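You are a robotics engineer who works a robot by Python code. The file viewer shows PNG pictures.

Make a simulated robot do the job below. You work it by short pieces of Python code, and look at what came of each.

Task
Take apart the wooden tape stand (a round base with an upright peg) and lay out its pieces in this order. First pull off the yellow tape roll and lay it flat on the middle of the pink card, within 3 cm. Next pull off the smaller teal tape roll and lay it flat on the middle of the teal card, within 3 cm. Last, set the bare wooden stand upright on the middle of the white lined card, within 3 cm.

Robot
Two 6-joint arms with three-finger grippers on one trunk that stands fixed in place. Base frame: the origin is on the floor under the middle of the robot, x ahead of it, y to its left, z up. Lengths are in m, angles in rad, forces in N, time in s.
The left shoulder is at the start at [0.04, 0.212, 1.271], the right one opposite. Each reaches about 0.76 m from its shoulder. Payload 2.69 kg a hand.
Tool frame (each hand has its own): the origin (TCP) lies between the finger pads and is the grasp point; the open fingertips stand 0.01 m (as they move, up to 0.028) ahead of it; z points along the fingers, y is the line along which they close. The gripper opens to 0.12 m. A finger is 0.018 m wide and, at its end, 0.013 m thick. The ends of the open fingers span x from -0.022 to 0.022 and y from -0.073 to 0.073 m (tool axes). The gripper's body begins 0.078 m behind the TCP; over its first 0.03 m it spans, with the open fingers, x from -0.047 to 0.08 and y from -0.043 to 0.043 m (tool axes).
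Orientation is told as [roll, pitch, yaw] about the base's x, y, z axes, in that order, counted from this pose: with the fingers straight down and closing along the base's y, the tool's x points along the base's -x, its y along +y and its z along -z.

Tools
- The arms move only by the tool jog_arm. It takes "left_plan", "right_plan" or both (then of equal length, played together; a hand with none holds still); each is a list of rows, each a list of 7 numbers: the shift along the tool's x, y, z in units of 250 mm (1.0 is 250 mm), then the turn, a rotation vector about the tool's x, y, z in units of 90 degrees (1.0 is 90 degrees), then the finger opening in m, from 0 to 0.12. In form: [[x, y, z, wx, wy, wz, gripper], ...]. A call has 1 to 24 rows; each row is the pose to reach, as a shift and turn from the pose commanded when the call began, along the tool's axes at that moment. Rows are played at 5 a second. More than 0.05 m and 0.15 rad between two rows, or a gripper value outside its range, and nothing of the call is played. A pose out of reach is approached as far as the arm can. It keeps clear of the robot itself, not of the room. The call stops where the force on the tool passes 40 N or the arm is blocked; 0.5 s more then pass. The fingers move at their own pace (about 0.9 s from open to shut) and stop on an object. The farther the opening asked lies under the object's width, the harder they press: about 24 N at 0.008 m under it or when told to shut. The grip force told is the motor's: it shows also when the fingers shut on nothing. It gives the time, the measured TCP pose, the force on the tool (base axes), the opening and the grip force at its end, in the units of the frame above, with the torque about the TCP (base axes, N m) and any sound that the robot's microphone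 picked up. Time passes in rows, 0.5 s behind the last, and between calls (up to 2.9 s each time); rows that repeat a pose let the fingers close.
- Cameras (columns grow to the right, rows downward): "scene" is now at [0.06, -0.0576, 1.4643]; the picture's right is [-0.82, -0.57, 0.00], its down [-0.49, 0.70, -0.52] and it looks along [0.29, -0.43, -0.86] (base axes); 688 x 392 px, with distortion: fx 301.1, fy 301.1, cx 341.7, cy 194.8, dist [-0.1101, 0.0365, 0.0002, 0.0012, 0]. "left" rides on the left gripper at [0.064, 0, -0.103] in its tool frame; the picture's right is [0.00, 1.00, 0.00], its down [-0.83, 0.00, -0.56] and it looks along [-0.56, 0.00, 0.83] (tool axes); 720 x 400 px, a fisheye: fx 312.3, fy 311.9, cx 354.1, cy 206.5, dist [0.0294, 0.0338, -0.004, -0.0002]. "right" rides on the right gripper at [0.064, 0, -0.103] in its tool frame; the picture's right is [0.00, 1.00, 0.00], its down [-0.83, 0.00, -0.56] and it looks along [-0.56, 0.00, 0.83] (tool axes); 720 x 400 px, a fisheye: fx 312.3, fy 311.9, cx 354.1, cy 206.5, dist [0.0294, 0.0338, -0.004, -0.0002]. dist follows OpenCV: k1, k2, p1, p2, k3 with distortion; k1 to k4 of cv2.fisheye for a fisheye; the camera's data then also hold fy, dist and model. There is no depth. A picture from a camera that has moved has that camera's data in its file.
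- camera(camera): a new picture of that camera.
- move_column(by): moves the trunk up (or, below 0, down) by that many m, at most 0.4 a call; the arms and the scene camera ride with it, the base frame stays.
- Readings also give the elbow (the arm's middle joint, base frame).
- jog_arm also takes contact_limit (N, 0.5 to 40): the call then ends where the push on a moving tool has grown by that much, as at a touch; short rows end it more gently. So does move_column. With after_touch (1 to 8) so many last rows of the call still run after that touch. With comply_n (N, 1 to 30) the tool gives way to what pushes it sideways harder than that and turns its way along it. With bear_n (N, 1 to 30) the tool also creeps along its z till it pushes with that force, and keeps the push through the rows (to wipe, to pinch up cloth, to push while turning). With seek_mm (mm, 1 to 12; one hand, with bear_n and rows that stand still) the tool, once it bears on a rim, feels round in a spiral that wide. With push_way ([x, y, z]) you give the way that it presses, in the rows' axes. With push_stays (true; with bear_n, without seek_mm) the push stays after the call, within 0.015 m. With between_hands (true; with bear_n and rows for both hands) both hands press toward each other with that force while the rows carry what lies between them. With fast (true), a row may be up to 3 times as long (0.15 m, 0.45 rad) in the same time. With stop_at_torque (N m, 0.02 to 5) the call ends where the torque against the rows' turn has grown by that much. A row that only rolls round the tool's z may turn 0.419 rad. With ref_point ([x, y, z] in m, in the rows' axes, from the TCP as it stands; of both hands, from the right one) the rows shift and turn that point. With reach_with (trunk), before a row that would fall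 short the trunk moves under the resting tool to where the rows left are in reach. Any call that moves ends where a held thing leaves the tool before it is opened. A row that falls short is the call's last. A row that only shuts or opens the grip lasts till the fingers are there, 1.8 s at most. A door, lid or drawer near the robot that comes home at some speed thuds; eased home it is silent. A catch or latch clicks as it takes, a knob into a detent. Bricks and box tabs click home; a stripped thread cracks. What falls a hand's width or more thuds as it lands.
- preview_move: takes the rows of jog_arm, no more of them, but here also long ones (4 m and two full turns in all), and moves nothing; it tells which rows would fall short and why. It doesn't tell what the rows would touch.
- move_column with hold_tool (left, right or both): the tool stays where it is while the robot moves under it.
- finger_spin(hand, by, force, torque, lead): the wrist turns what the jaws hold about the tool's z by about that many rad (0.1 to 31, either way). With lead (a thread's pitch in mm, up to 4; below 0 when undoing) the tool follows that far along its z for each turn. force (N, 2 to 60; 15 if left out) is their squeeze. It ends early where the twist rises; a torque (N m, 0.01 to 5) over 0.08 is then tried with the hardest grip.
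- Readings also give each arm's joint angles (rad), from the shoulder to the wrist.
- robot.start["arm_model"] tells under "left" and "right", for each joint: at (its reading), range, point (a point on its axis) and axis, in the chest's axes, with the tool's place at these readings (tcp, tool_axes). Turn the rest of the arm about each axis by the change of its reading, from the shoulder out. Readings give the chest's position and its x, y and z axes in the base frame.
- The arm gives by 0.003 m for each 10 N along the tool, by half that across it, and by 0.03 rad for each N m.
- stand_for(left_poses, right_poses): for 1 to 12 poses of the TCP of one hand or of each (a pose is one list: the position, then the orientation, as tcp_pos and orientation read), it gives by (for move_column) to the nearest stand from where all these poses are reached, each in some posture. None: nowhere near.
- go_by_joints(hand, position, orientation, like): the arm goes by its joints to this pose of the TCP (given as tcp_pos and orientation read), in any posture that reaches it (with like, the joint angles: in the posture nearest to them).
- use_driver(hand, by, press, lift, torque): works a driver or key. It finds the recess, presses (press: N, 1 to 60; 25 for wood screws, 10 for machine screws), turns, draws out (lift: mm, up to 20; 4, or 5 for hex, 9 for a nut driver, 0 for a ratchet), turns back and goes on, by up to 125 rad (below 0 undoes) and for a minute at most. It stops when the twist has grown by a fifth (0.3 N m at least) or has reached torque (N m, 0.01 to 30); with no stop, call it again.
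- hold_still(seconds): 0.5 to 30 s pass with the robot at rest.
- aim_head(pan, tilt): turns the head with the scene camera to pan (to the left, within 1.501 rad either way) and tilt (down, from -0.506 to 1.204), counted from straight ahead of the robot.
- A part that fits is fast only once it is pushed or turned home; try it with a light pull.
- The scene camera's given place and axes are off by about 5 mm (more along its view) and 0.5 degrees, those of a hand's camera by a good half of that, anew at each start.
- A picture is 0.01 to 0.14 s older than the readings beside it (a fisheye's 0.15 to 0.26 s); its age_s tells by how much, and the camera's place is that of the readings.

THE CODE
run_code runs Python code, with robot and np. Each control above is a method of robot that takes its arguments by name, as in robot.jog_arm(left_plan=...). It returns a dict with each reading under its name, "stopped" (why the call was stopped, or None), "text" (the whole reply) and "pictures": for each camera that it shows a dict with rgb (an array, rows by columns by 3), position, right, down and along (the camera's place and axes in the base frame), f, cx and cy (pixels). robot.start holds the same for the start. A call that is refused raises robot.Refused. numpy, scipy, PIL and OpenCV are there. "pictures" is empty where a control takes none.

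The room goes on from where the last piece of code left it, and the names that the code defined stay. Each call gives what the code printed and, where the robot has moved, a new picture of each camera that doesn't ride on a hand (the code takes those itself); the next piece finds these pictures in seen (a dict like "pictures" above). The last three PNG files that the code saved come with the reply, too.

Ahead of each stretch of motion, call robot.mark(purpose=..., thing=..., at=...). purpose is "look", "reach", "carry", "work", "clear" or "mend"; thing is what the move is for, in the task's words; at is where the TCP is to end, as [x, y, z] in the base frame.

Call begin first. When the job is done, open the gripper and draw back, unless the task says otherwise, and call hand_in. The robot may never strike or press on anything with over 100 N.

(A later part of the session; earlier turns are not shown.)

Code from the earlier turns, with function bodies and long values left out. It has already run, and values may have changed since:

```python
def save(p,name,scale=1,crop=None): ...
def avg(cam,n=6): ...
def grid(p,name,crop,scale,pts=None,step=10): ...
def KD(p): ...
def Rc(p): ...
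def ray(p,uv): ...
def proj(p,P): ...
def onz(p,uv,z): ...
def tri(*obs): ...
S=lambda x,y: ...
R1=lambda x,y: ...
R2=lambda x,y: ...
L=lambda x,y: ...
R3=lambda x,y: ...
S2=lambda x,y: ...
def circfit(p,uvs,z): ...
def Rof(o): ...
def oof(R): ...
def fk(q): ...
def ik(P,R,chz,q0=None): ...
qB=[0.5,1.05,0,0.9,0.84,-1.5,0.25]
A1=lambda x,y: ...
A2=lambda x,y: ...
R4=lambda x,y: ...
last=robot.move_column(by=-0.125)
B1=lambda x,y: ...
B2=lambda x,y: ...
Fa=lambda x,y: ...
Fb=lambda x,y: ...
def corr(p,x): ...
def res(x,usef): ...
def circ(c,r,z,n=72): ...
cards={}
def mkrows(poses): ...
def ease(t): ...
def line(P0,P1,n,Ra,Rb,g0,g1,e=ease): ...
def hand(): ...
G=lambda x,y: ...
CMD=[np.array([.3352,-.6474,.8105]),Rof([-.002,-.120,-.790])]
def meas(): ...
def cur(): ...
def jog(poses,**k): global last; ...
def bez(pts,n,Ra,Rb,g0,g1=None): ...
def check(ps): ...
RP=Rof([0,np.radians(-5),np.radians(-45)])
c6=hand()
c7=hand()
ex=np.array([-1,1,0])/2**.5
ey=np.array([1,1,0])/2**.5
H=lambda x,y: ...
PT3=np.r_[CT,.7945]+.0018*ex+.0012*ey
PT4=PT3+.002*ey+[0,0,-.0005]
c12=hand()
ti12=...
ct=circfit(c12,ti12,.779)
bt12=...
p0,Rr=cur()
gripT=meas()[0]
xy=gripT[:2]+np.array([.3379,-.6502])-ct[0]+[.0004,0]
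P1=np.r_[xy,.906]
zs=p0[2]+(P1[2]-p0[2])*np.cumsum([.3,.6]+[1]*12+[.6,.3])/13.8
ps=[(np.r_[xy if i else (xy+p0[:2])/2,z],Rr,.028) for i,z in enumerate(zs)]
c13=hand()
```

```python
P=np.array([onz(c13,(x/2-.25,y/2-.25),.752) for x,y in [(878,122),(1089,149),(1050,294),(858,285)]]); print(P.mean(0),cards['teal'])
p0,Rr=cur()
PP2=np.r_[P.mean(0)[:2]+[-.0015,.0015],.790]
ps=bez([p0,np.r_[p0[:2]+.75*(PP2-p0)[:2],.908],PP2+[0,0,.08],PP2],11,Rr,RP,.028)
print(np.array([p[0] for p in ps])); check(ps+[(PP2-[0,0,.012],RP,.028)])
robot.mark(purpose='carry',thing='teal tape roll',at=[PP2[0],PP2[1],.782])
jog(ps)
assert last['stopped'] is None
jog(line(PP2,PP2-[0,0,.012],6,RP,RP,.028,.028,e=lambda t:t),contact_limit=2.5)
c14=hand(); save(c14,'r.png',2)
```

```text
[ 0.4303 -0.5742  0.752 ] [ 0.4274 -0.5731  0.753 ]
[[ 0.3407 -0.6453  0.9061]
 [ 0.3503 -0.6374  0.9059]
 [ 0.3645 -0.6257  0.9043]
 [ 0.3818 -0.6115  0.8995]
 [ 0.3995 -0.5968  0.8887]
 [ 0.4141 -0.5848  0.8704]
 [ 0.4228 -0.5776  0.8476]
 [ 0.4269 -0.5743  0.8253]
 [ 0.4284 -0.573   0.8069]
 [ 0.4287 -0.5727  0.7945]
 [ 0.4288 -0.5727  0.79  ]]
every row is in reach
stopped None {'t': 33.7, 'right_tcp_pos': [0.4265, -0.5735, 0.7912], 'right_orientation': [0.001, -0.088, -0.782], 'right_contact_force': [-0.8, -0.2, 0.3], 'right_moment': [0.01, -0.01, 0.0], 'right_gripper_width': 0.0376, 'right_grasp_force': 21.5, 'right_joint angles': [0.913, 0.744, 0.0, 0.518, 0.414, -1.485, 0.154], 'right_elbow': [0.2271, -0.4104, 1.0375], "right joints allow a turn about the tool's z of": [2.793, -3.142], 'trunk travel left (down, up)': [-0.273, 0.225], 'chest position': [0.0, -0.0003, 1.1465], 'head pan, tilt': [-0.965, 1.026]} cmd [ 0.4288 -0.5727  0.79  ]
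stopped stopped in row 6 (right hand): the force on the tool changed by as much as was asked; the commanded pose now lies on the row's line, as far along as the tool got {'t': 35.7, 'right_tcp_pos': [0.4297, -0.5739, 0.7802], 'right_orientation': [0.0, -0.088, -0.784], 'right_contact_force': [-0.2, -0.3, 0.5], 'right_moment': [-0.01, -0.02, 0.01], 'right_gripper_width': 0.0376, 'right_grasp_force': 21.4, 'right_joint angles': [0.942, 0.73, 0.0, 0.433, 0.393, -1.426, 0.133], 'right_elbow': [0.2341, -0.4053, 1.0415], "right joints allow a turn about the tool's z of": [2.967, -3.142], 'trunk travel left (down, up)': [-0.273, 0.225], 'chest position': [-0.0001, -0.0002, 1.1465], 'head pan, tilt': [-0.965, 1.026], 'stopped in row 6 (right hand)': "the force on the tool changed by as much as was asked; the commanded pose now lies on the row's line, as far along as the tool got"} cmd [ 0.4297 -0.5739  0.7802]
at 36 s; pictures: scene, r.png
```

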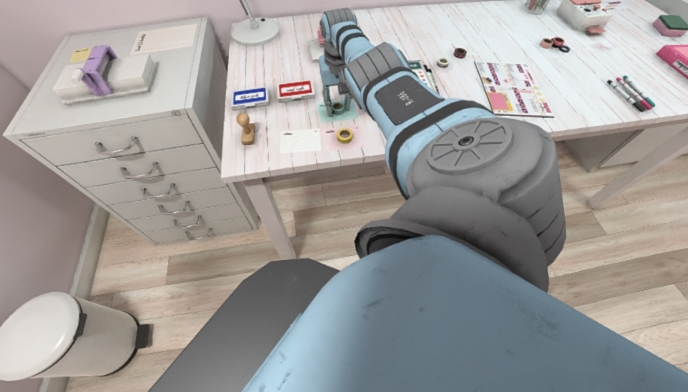

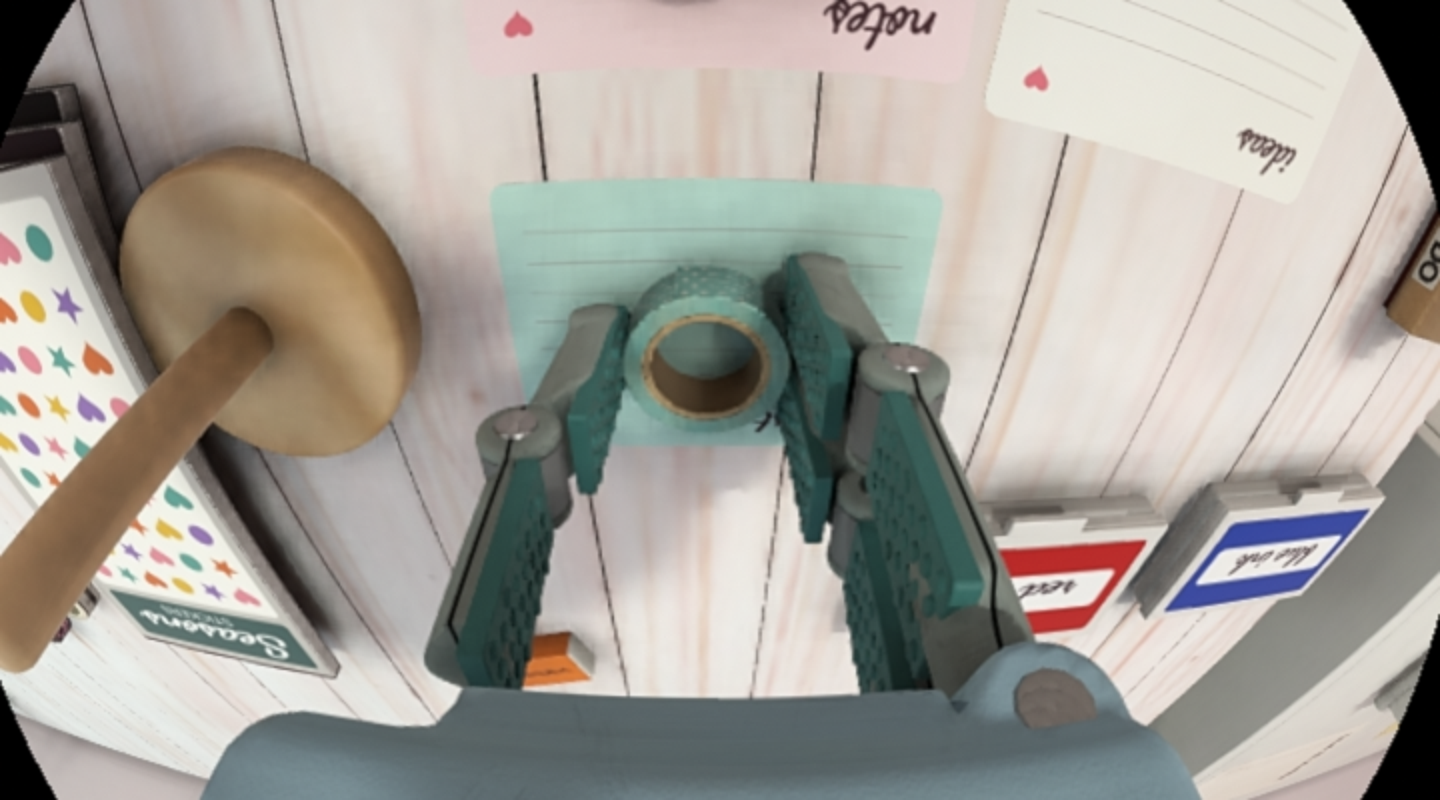

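```python
Pw=np.array([onz(c6,(x/2-.25,y/2-.25),.752) for x,y in [(984,230),(1270,293),(1156,481)]]); print(Pw,(Pw[0]+Pw[2])/2,cards['white'])
Wc=(Pw[0]+Pw[2])/2
for pit in (0,-2,-3,-4):
    R=Rof([0,np.radians(pit),np.radians(-45)]); print(pit)
    for P in ([.3375,-.65,.905],[.3375,-.65,.825],[.346,-.642,.86],[.39,-.55,.862],[.42,-.48,.855],[.442,-.434,.838],[.442,-.434,.825]):
        q,e=ik(np.array(P),R,1.1465,qB); print('   ',P,q.round(2),round(e,4))
```

```text
[[ 0.3806 -0.4355  0.752 ]
 [ 0.4572 -0.3714  0.752 ]
 [ 0.5056 -0.4293  0.752 ]] [ 0.4431 -0.4324  0.752 ] [ 0.4417 -0.4339  0.753 ]
0
    [0.3375, -0.65, 0.905] [ 1.08  1.01  0.    0.51  0.42 -1.79 -0.07] 0.0
    [0.3375, -0.65, 0.825] [ 1.08  0.95  0.    0.21  0.4  -1.48 -0.14] 0.0021
    [0.346, -0.642, 0.86] [ 1.    0.97  0.    0.46  0.46 -1.67 -0.05] 0.0
    [0.39, -0.55, 0.862] [ 0.72  0.88  0.    1.04  0.66 -1.91  0.36] 0.0
    [0.42, -0.48, 0.855] [ 0.71  0.73  0.    1.21  0.59 -1.99  0.53] 0.0
    [0.442, -0.434, 0.838] [ 0.72  0.59  0.    1.24  0.48 -2.    0.58] 0.0
    [0.442, -0.434, 0.825] [ 0.7   0.58  0.    1.22  0.47 -1.96  0.58] 0.0
-2
    [0.3375, -0.65, 0.905] [ 0.95  1.05  0.    0.66  0.55 -1.81 -0.  ] 0.0
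    [0.3375, -0.65, 0.825] [ 0.87  0.98  0.    0.46  0.57 -1.56 -0.05] 0.0
    [0.346, -0.642, 0.86] [ 0.86  1.    0.    0.63  0.59 -1.7   0.02] 0.0
    [0.39, -0.55, 0.862] [ 0.67  0.9   0.    1.11  0.69 -1.89  0.4 ] 0.0
    [0.42, -0.48, 0.855] [ 0.67  0.74  0.    1.27  0.6  -1.98  0.56] 0.0
    [0.442, -0.434, 0.838] [ 0.69  0.59  0.    1.29  0.48 -1.99  0.6 ] 0.0
    [0.442, -0.434, 0.825] [ 0.67  0.59  0.    1.27  0.47 -1.95  0.6 ] 0.0
-3
    [0.3375, -0.65, 0.905] [ 0.89  1.06  0.    0.72  0.61 -1.81  0.03] 0.0
    [0.3375, -0.65, 0.825] [ 0.79  1.    0.    0.56  0.63 -1.57 -0.01] 0.0
    [0.346, -0.642, 0.86] [ 0.8   1.02  0.    0.69  0.64 -1.7   0.06] 0.0
    [0.39, -0.55, 0.862] [ 0.65  0.91  0.    1.14  0.71 -1.87  0.42] 0.0
    [0.42, -0.48, 0.855] [ 0.66  0.74  0.    1.3   0.6  -1.97  0.57] 0.0
    [0.442, -0.434, 0.838] [ 0.67  0.59  0.    1.32  0.48 -1.99  0.61] 0.0
    [0.442, -0.434, 0.825] [ 0.65  0.59  0.    1.3   0.47 -1.95  0.61] 0.0
-4
    [0.3375, -0.65, 0.905] [ 0.84  1.08  0.    0.78  0.66 -1.8   0.06] 0.0
    [0.3375, -0.65, 0.825] [ 0.73  1.01  0.    0.63  0.69 -1.57  0.03] 0.0
    [0.346, -0.642, 0.86] [ 0.75  1.03  0.    0.75  0.69 -1.69  0.09] 0.0
    [0.39, -0.55, 0.862] [ 0.62  0.92  0.    1.17  0.73 -1.86  0.44] 0.0
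    [0.42, -0.48, 0.855] [ 0.64  0.75  0.    1.33  0.61 -1.96  0.58] 0.0
    [0.442, -0.434, 0.838] [ 0.66  0.6   0.    1.34  0.47 -1.98  0.62] 0.0
    [0.442, -0.434, 0.825] [ 0.64  0.59  0.    1.32  0.47 -1.94  0.62] 0.0
at 36 s; pictures: none, as the robot has not moved
```

```python
CMD[:]=[np.r_[PP2[:2]+[.0003,-.0004],.780],RP]
p0,Rr=cur(); RS=Rof([0,np.radians(-2),np.radians(-45)])
CS=np.array([.3377,-.6505])
PS=np.r_[CS,.821]+.0003*ex; PH=np.r_[PS[:2],.90]
up=bez([p0,p0+[0,0,.13],np.r_[(p0[:2]+PS[:2])/2,.925],PH+[0,0,.025],PH],11,Rr,RS,.052)
dn=line(PH,PS,6,RS,RS,.046,.034)
print(np.array([p[0] for p in up]))
check(up+dn)
robot.mark(purpose='clear',thing='teal tape roll',at=(p0+[0,0,.03]).tolist())
jog([(p0,Rr,.052)])
robot.mark(purpose='reach',thing='wooden stand',at=PS.tolist())
jog(up+dn)
c15=hand(); save(c15,'r.png',2)
```

```text
[[ 0.429  -0.5731  0.7852]
 [ 0.4286 -0.5735  0.7993]
 [ 0.4271 -0.5748  0.8203]
 [ 0.423  -0.5782  0.8458]
 [ 0.4147 -0.5852  0.8728]
 [ 0.4006 -0.5971  0.8963]
 [ 0.3817 -0.613   0.9114]
 [ 0.3623 -0.6294  0.9168]
 [ 0.3464 -0.6428  0.9138]
 [ 0.3383 -0.6496  0.905 ]
 [ 0.3375 -0.6503  0.9   ]]
every row is in reach
stopped None {'t': 36.5, 'right_tcp_pos': [0.4298, -0.574, 0.7799], 'right_orientation': [0.0, -0.088, -0.784], 'right_contact_force': [0.5, -1.0, -0.5], 'right_mean force': [-0.23, 0.36, 0.21], 'right_moment': [0.01, -0.01, -0.06], 'right_gripper_width': 0.0516, 'right_grasp_force': 0.1, 'right_joint angles': [0.946, 0.73, 0.0, 0.426, 0.391, -1.422, 0.131], 'right_elbow': [0.2348, -0.4074, 1.0384], "right joints allow a turn about the tool's z of": [2.967, -3.142], 'trunk travel left (down, up)': [-0.273, 0.225], 'chest position': [0.0, -0.0003, 1.1465], 'head pan, tilt': [-0.965, 1.026]} cmd [ 0.4291 -0.5731  0.78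  ]
stopped None {'t': 40.2, 'right_tcp_pos': [0.3371, -0.6491, 0.824], 'right_orientation': [0.004, -0.031, -0.787], 'right_contact_force': [1.1, 0.3, -0.3], 'right_moment': [0.02, 0.02, 0.0], 'right_gripper_width': 0.0342, 'right_grasp_force': 0.1, 'right_joint angles': [0.888, 0.979, 0.0, 0.435, 0.557, -1.548, -0.066], 'right_elbow': [0.1836, -0.4551, 1.0669], "right joints allow a turn about the tool's z of": [2.967, -2.967], 'trunk travel left (down, up)': [-0.273, 0.225], 'chest position': [0.0001, -0.0003, 1.1465], 'head pan, tilt': [-0.965, 1.026]} cmd [ 0.3375 -0.6503  0.821 ]
at 40 s; pictures: scene, r.png
```

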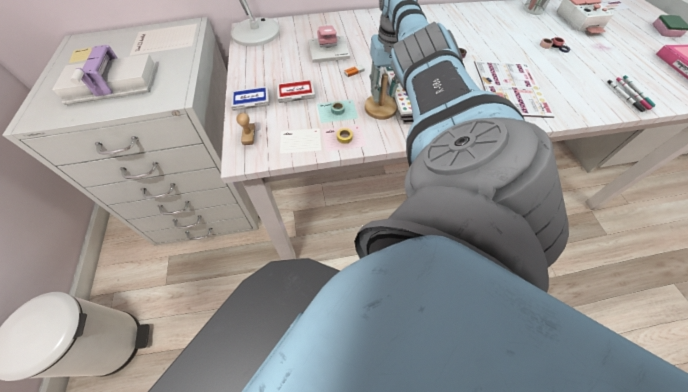

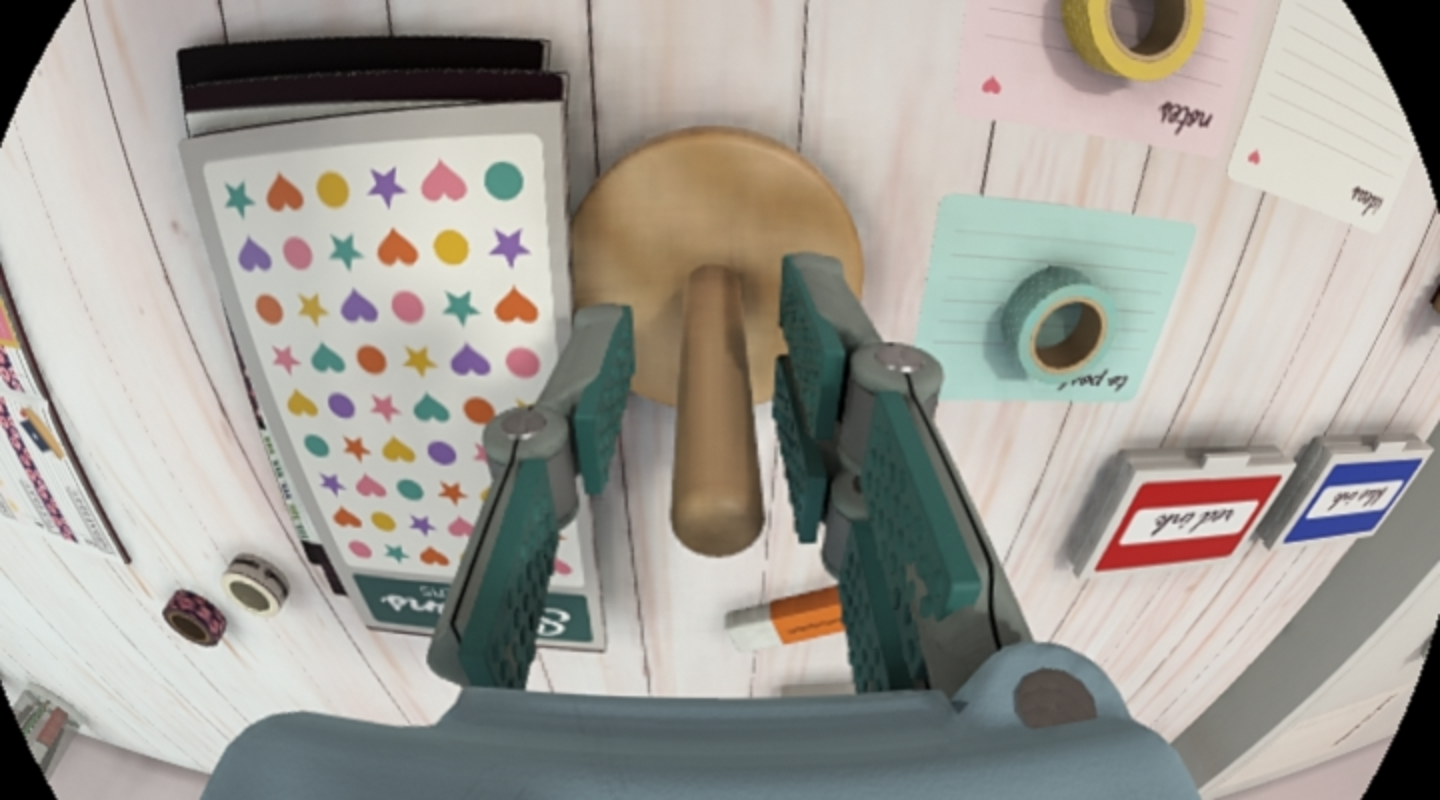

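```python
p0,Rr=cur(); P=p0+.0025*ey
robot.mark(purpose='reach',thing='wooden stand',at=P.tolist())
jog([(P,Rr,.022),(P,Rr,.0),(P,Rr,.0)])
c16=hand(); save(c16,'r.png',2)
```

```text
stopped None {'t': 41.1, 'right_tcp_pos': [0.3363, -0.6477, 0.8222], 'right_orientation': [0.0, -0.034, -0.787], 'right_contact_force': [0.1, -1.0, 0.6], 'right_mean force': [0.16, -0.5, 0.1], 'right_moment': [-0.06, 0.05, 0.04], 'right_gripper_width': 0.0157, 'right_grasp_force': 24.2, 'right_joint angles': [0.873, 0.979, 0.0, 0.457, 0.564, -1.553, -0.054], 'right_elbow': [0.1841, -0.4533, 1.0643], "right joints allow a turn about the tool's z of": [2.967, -2.967], 'trunk travel left (down, up)': [-0.273, 0.225], 'chest position': [-0.0001, -0.0004, 1.1465], 'head pan, tilt': [-0.965, 1.026]} cmd [ 0.3393 -0.6485  0.821 ]
at 41 s; pictures: scene, r.png
```

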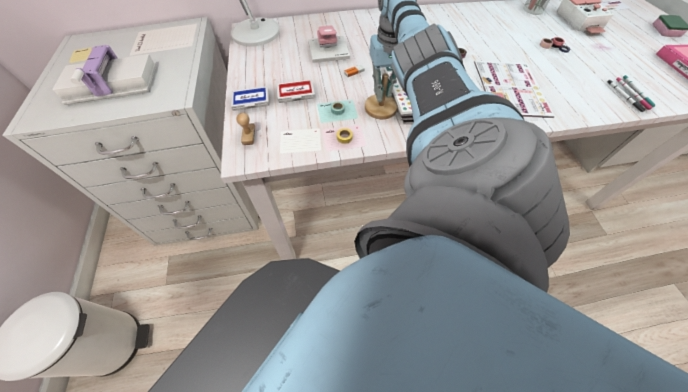

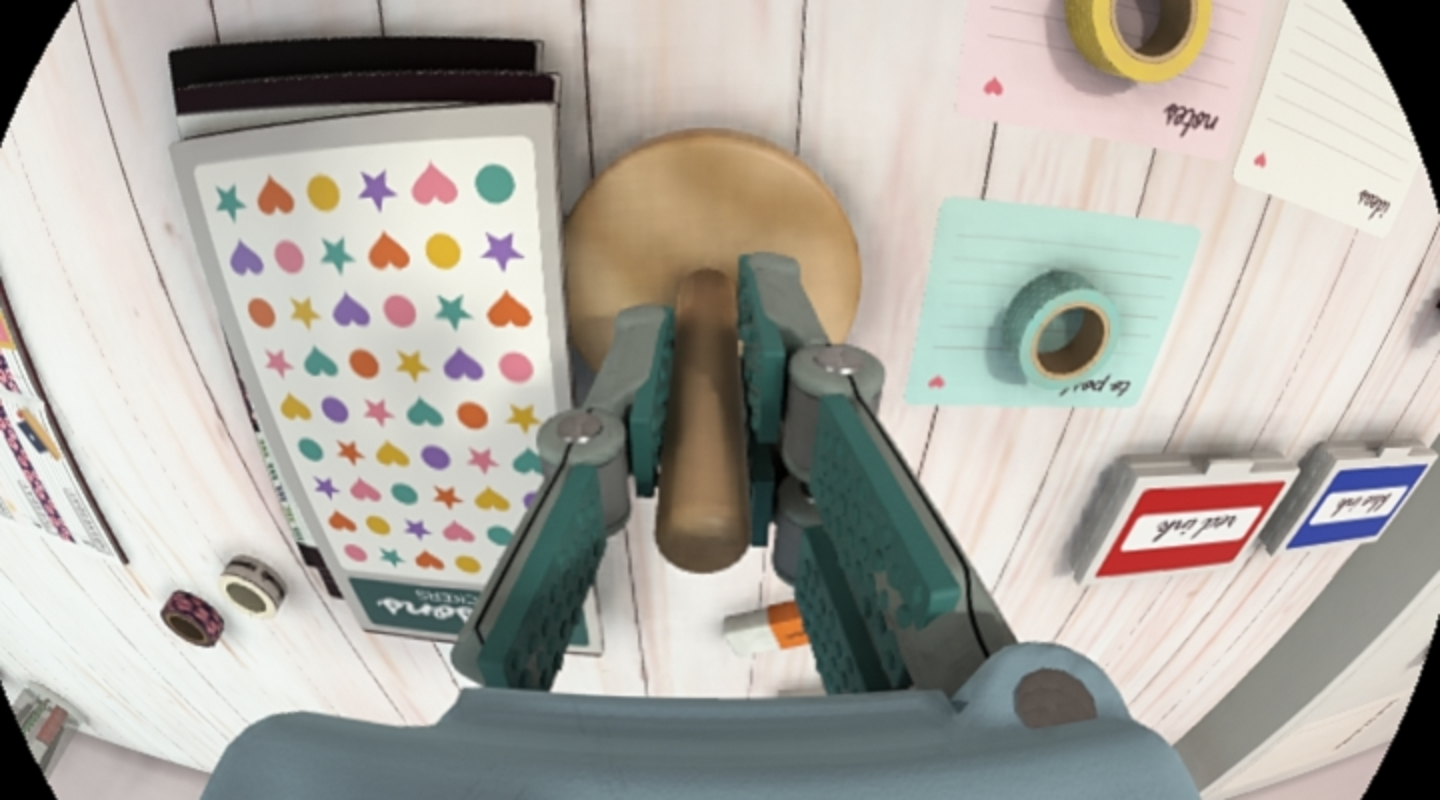

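```python
from scipy.interpolate import PchipInterpolator
p0,Rr=cur(); PW=np.array([.4425,-.433,.829])
wp=np.array([p0,p0+.005*ey+.001*ex+[0,0,.002],p0+.015*ey+.004*ex+[0,0,.003],[.357,-.620,.850],[.383,-.558,.860],[.421,-.478,.855],[.439,-.441,.840],PW])
tt=[0,1.5,3,6,9,12,14,16]
Q=PchipInterpolator(tt,wp)(np.arange(1,17))
for q in Q: print(q,'lift',round(q[2]-.821,3),'gap',round(np.linalg.norm(q[:2]-[.358,-.502])-.065,3),round(np.linalg.norm(q[:2]-[.431,-.575])-.064,3))
ps=[(q,Rr,0.) for q in Q]; check(ps)
robot.mark(purpose='carry',thing='wooden stand',at=[.4425,-.433,.822])
jog(ps)
c17=hand(); save(c17,'r.png',2)
```

```text
[ 0.3409 -0.6461  0.8225] lift 0.001 gap 0.08 0.051
[ 0.3435 -0.6417  0.8233] lift 0.002 gap 0.075 0.046
[ 0.347  -0.6351  0.824 ] lift 0.003 gap 0.069 0.039
[ 0.35   -0.6305  0.8302] lift 0.009 gap 0.064 0.034
[ 0.353  -0.6263  0.8414] lift 0.02 gap 0.059 0.029
[ 0.357 -0.62   0.85 ] lift 0.029 gap 0.053 0.023
[ 0.3636 -0.6055  0.8547] lift 0.034 gap 0.039 0.01
[ 0.3728 -0.5826  0.8585] lift 0.037 gap 0.017 -0.005
[ 0.383 -0.558  0.86 ] lift 0.039 gap -0.004 -0.013
[ 0.3951 -0.5317  0.8593] lift 0.038 gap -0.017 -0.008
[ 0.4088 -0.5032  0.8576] lift 0.037 gap -0.014 0.011
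[ 0.421 -0.478  0.855] lift 0.034 gap 0.002 0.034
[ 0.4319 -0.4557  0.8484] lift 0.027 gap 0.022 0.055
[ 0.439 -0.441  0.84 ] lift 0.019 gap 0.036 0.07
[ 0.4415 -0.4354  0.834 ] lift 0.013 gap 0.042 0.076
[ 0.4425 -0.433   0.829 ] lift 0.008 gap 0.044 0.078
every row is in reach
stopped None {'t': 44.8, 'right_tcp_pos': [0.4431, -0.4326, 0.83], 'right_orientation': [0.002, -0.034, -0.787], 'right_contact_force': [0.3, 0.7, -1.1], 'right_moment': [-0.03, 0.03, -0.02], 'right_gripper_width': 0.0157, 'right_grasp_force': 24.3, 'right_joint angles': [0.682, 0.588, 0.0, 1.274, 0.475, -1.97, 0.602], 'right_elbow': [0.2134, -0.3752, 0.9732], "right joints allow a turn about the tool's z of": [2.269, -3.491], 'trunk travel left (down, up)': [-0.273, 0.225], 'chest position': [0.0001, -0.0002, 1.1465], 'head pan, tilt': [-0.965, 1.026]} cmd [ 0.4425 -0.433   0.829 ]
at 45 s; pictures: scene, r.png
```

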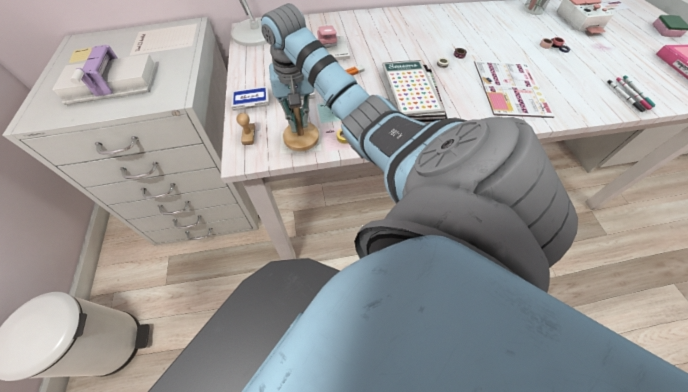

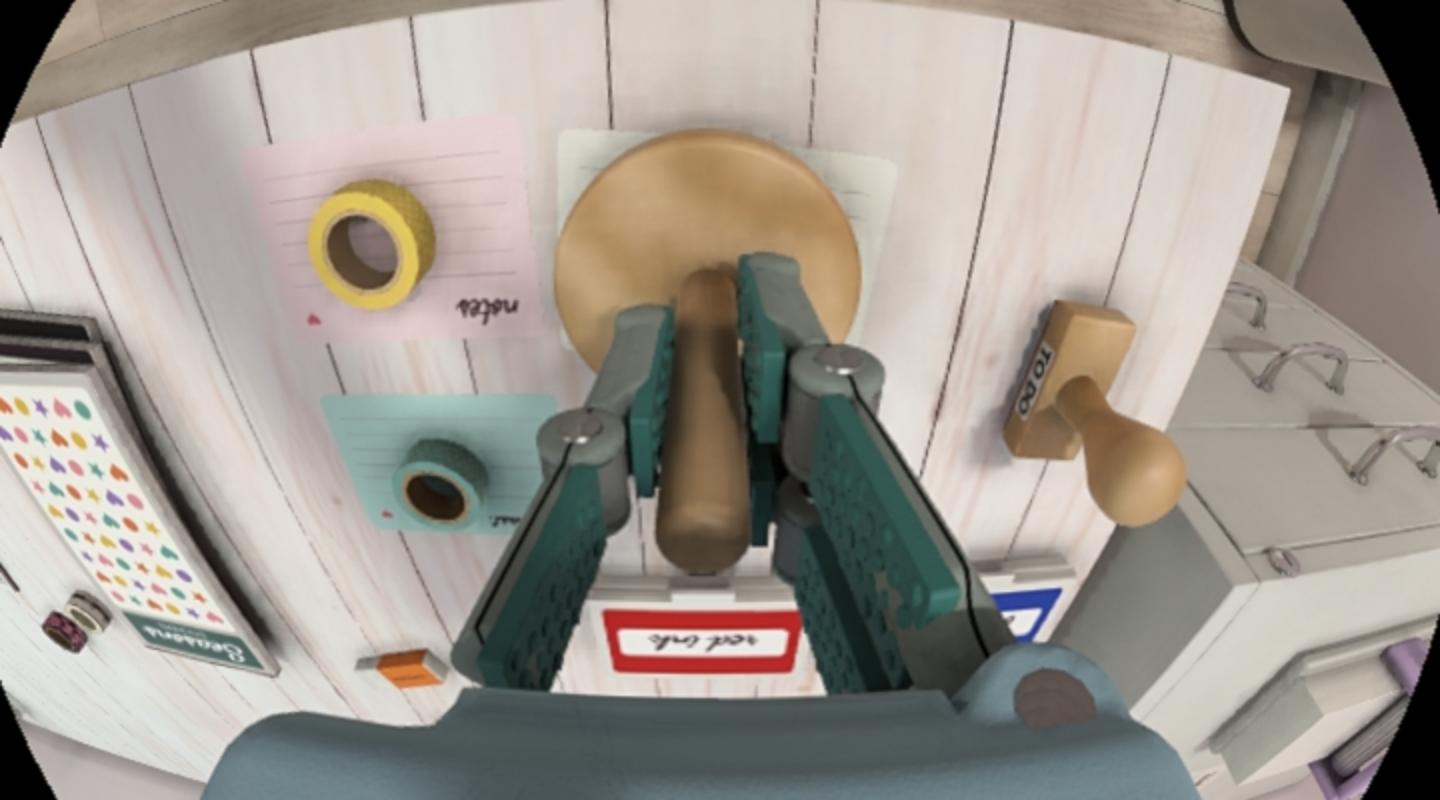

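```python
p0,Rr=cur()
robot.mark(purpose='carry',thing='wooden stand',at=[.4425,-.433,.822])
jog(line(p0,p0-[0,0,.012],6,Rr,Rr,0.,0.,e=lambda t:t),contact_limit=3)
```

```text
stopped stopped in row 6 (right hand): the force on the tool changed by as much as was asked; the commanded pose now lies on the row's line, as far along as the tool got {'t': 46.5, 'right_tcp_pos': [0.4426, -0.433, 0.8222], 'right_orientation': [0.003, -0.033, -0.787], 'right_contact_force': [0.3, 1.0, 1.3], 'right_moment': [0.0, -0.04, 0.01], 'right_gripper_width': 0.0157, 'right_grasp_force': 23.7, 'right_joint angles': [0.67, 0.583, 0.0, 1.262, 0.471, -1.944, 0.597], 'right_elbow': [0.2137, -0.3721, 0.9711], "right joints allow a turn about the tool's z of": [2.269, -3.491], 'trunk travel left (down, up)': [-0.273, 0.225], 'chest position': [-0.0002, -0.0001, 1.1465], 'head pan, tilt': [-0.965, 1.026], 'stopped in row 6 (right hand)': "the force on the tool changed by as much as was asked; the commanded pose now lies on the row's line, as far along as the tool got"} cmd [ 0.4426 -0.433   0.8222]
at 47 s; pictures: scene
```

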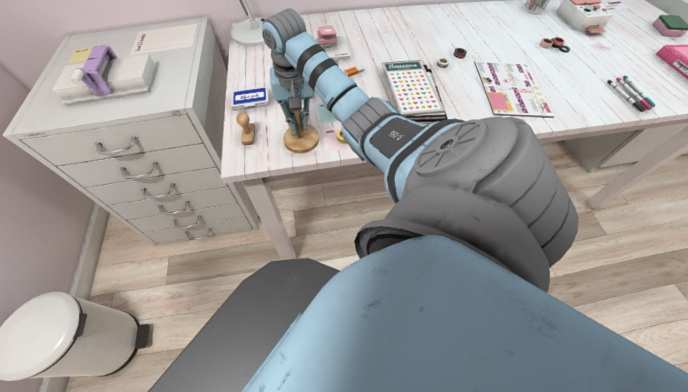

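```python
p0,Rr=cur()
robot.mark(purpose='clear',thing='wooden stand',at=(p0+[0,0,.16]).tolist())
jog([(p0,Rr,.08)])
last=robot.move_column(by=.16); print(last['text'])
c18=hand(); save(c18,'r.png',2)
s2=avg('scene'); save(s2,'s.png',4,(220,40,480,220))
```

```text
stopped None {'t': 47.5, 'right_tcp_pos': [0.4419, -0.4326, 0.8222], 'right_orientation': [0.004, -0.035, -0.786], 'right_contact_force': [0.2, 0.2, 0.5], 'right_mean force': [-0.02, 0.01, 0.17], 'right_moment': [-0.04, 0.0, 0.03], 'right_gripper_width': 0.0796, 'right_grasp_force': 0.1, 'right_joint angles': [0.665, 0.586, 0.0, 1.267, 0.475, -1.944, 0.6], 'right_elbow': [0.2115, -0.3742, 0.9723], "right joints allow a turn about the tool's z of": [2.269, -3.491], 'trunk travel left (down, up)': [-0.273, 0.225], 'chest position': [0.0, -0.0003, 1.1465], 'head pan, tilt': [-0.965, 1.026]} cmd [ 0.4426 -0.433   0.8222]
t: 50.1
left_tcp_pos: [0.5515, 0.2106, 1.0774]
left_orientation: [-0.001, 0.001, 0.0]
left_contact_force: [0.9, -0.1, 0.6]
left_moment: [0.01, -0.03, 0.0]
left_gripper_width: 0.1198
left_grasp_force: 0.1
left_joint angles: [1.194, -0.002, 0.0, 0.808, 0.0, -2.002, 0.002]
left_elbow: [0.3199, 0.2133, 1.2235]
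right_tcp_pos: [0.4424, -0.433, 0.9823]
right_orientation: [0.005, -0.033, -0.787]
right_contact_force: [-0.3, -0.2, 0.7]
right_moment: [0.0, 0.01, -0.01]
right_gripper_width: 0.0796
right_grasp_force: 0.1
right_joint angles: [0.661, 0.585, 0.0, 1.271, 0.476, -1.944, 0.602]
right_elbow: [0.2137, -0.3746, 1.1311]
trunk travel left (down, up): [-0.433, 0.065]
chest position: [-0.0007, 0.0002, 1.3063]
chest axes: [[1.0, 0.0, -0.0004], [0.0, 1.0, 0.0001], [0.0004, -0.0001, 1.0]]
head pan, tilt: [-0.965, 1.026]
at 50 s; pictures: scene, r.png, s.png
```

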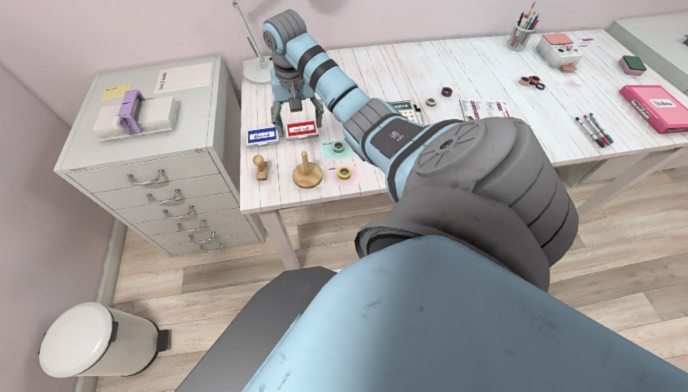

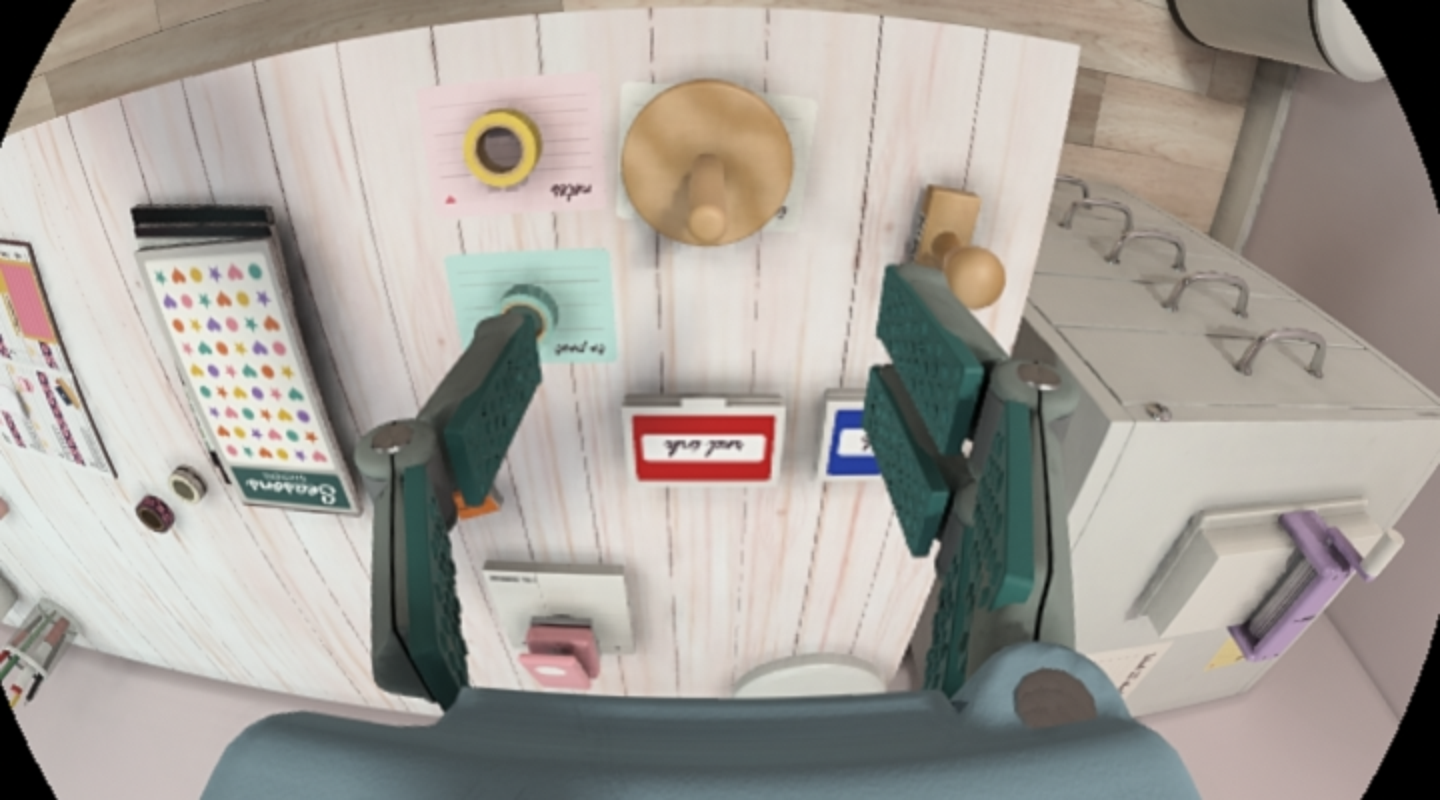

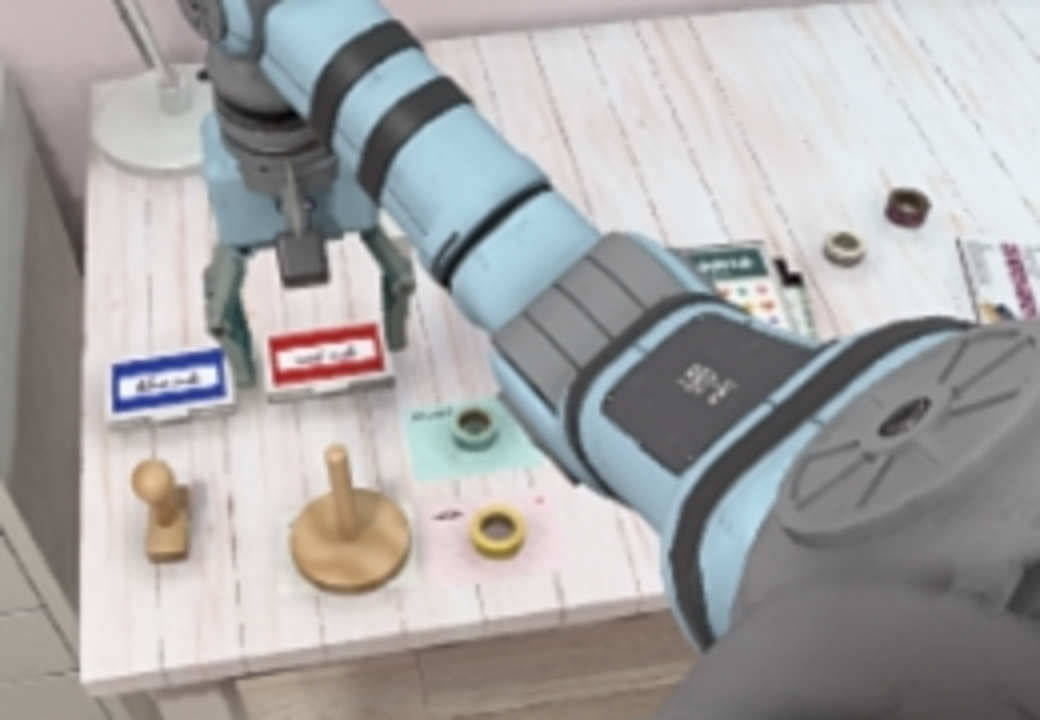

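```python
U=lambda x,y:(x/2-.25,y/2-.25)
def mid(c,cs_): return np.mean([onz(c,U(*u),.752) for u in cs_],0)[:2]
print('yellow',np.linalg.norm(mid(c18,[(416,90),(600,71),(607,209),(438,216)])-onz(c18,U(499,150),.767)[:2]))
print('stand',np.linalg.norm(mid(c18,[(620,81),(819,97),(797,232),(616,217)])-onz(c18,U(707,221),.857)[:2]))
print('teal',np.linalg.norm(mid(c16,[(943,196),(1203,228),(1134,408),(903,405)])-onz(c17,U(436,496),.767)[:2]))
print('stickers',onz(c18,U(255,271),.772),onz(c7,U(557,105),.772))
```

```text
yellow 0.002979239092898076
stand 0.00373582542336798
teal 0.005166058810916545
stickers [ 0.2739 -0.6626  0.772 ] [ 0.2741 -0.6647  0.772 ]
at 50 s; pictures: none, as the robot has not moved
```

Request:
hand_in()

```text
Handed in.
```

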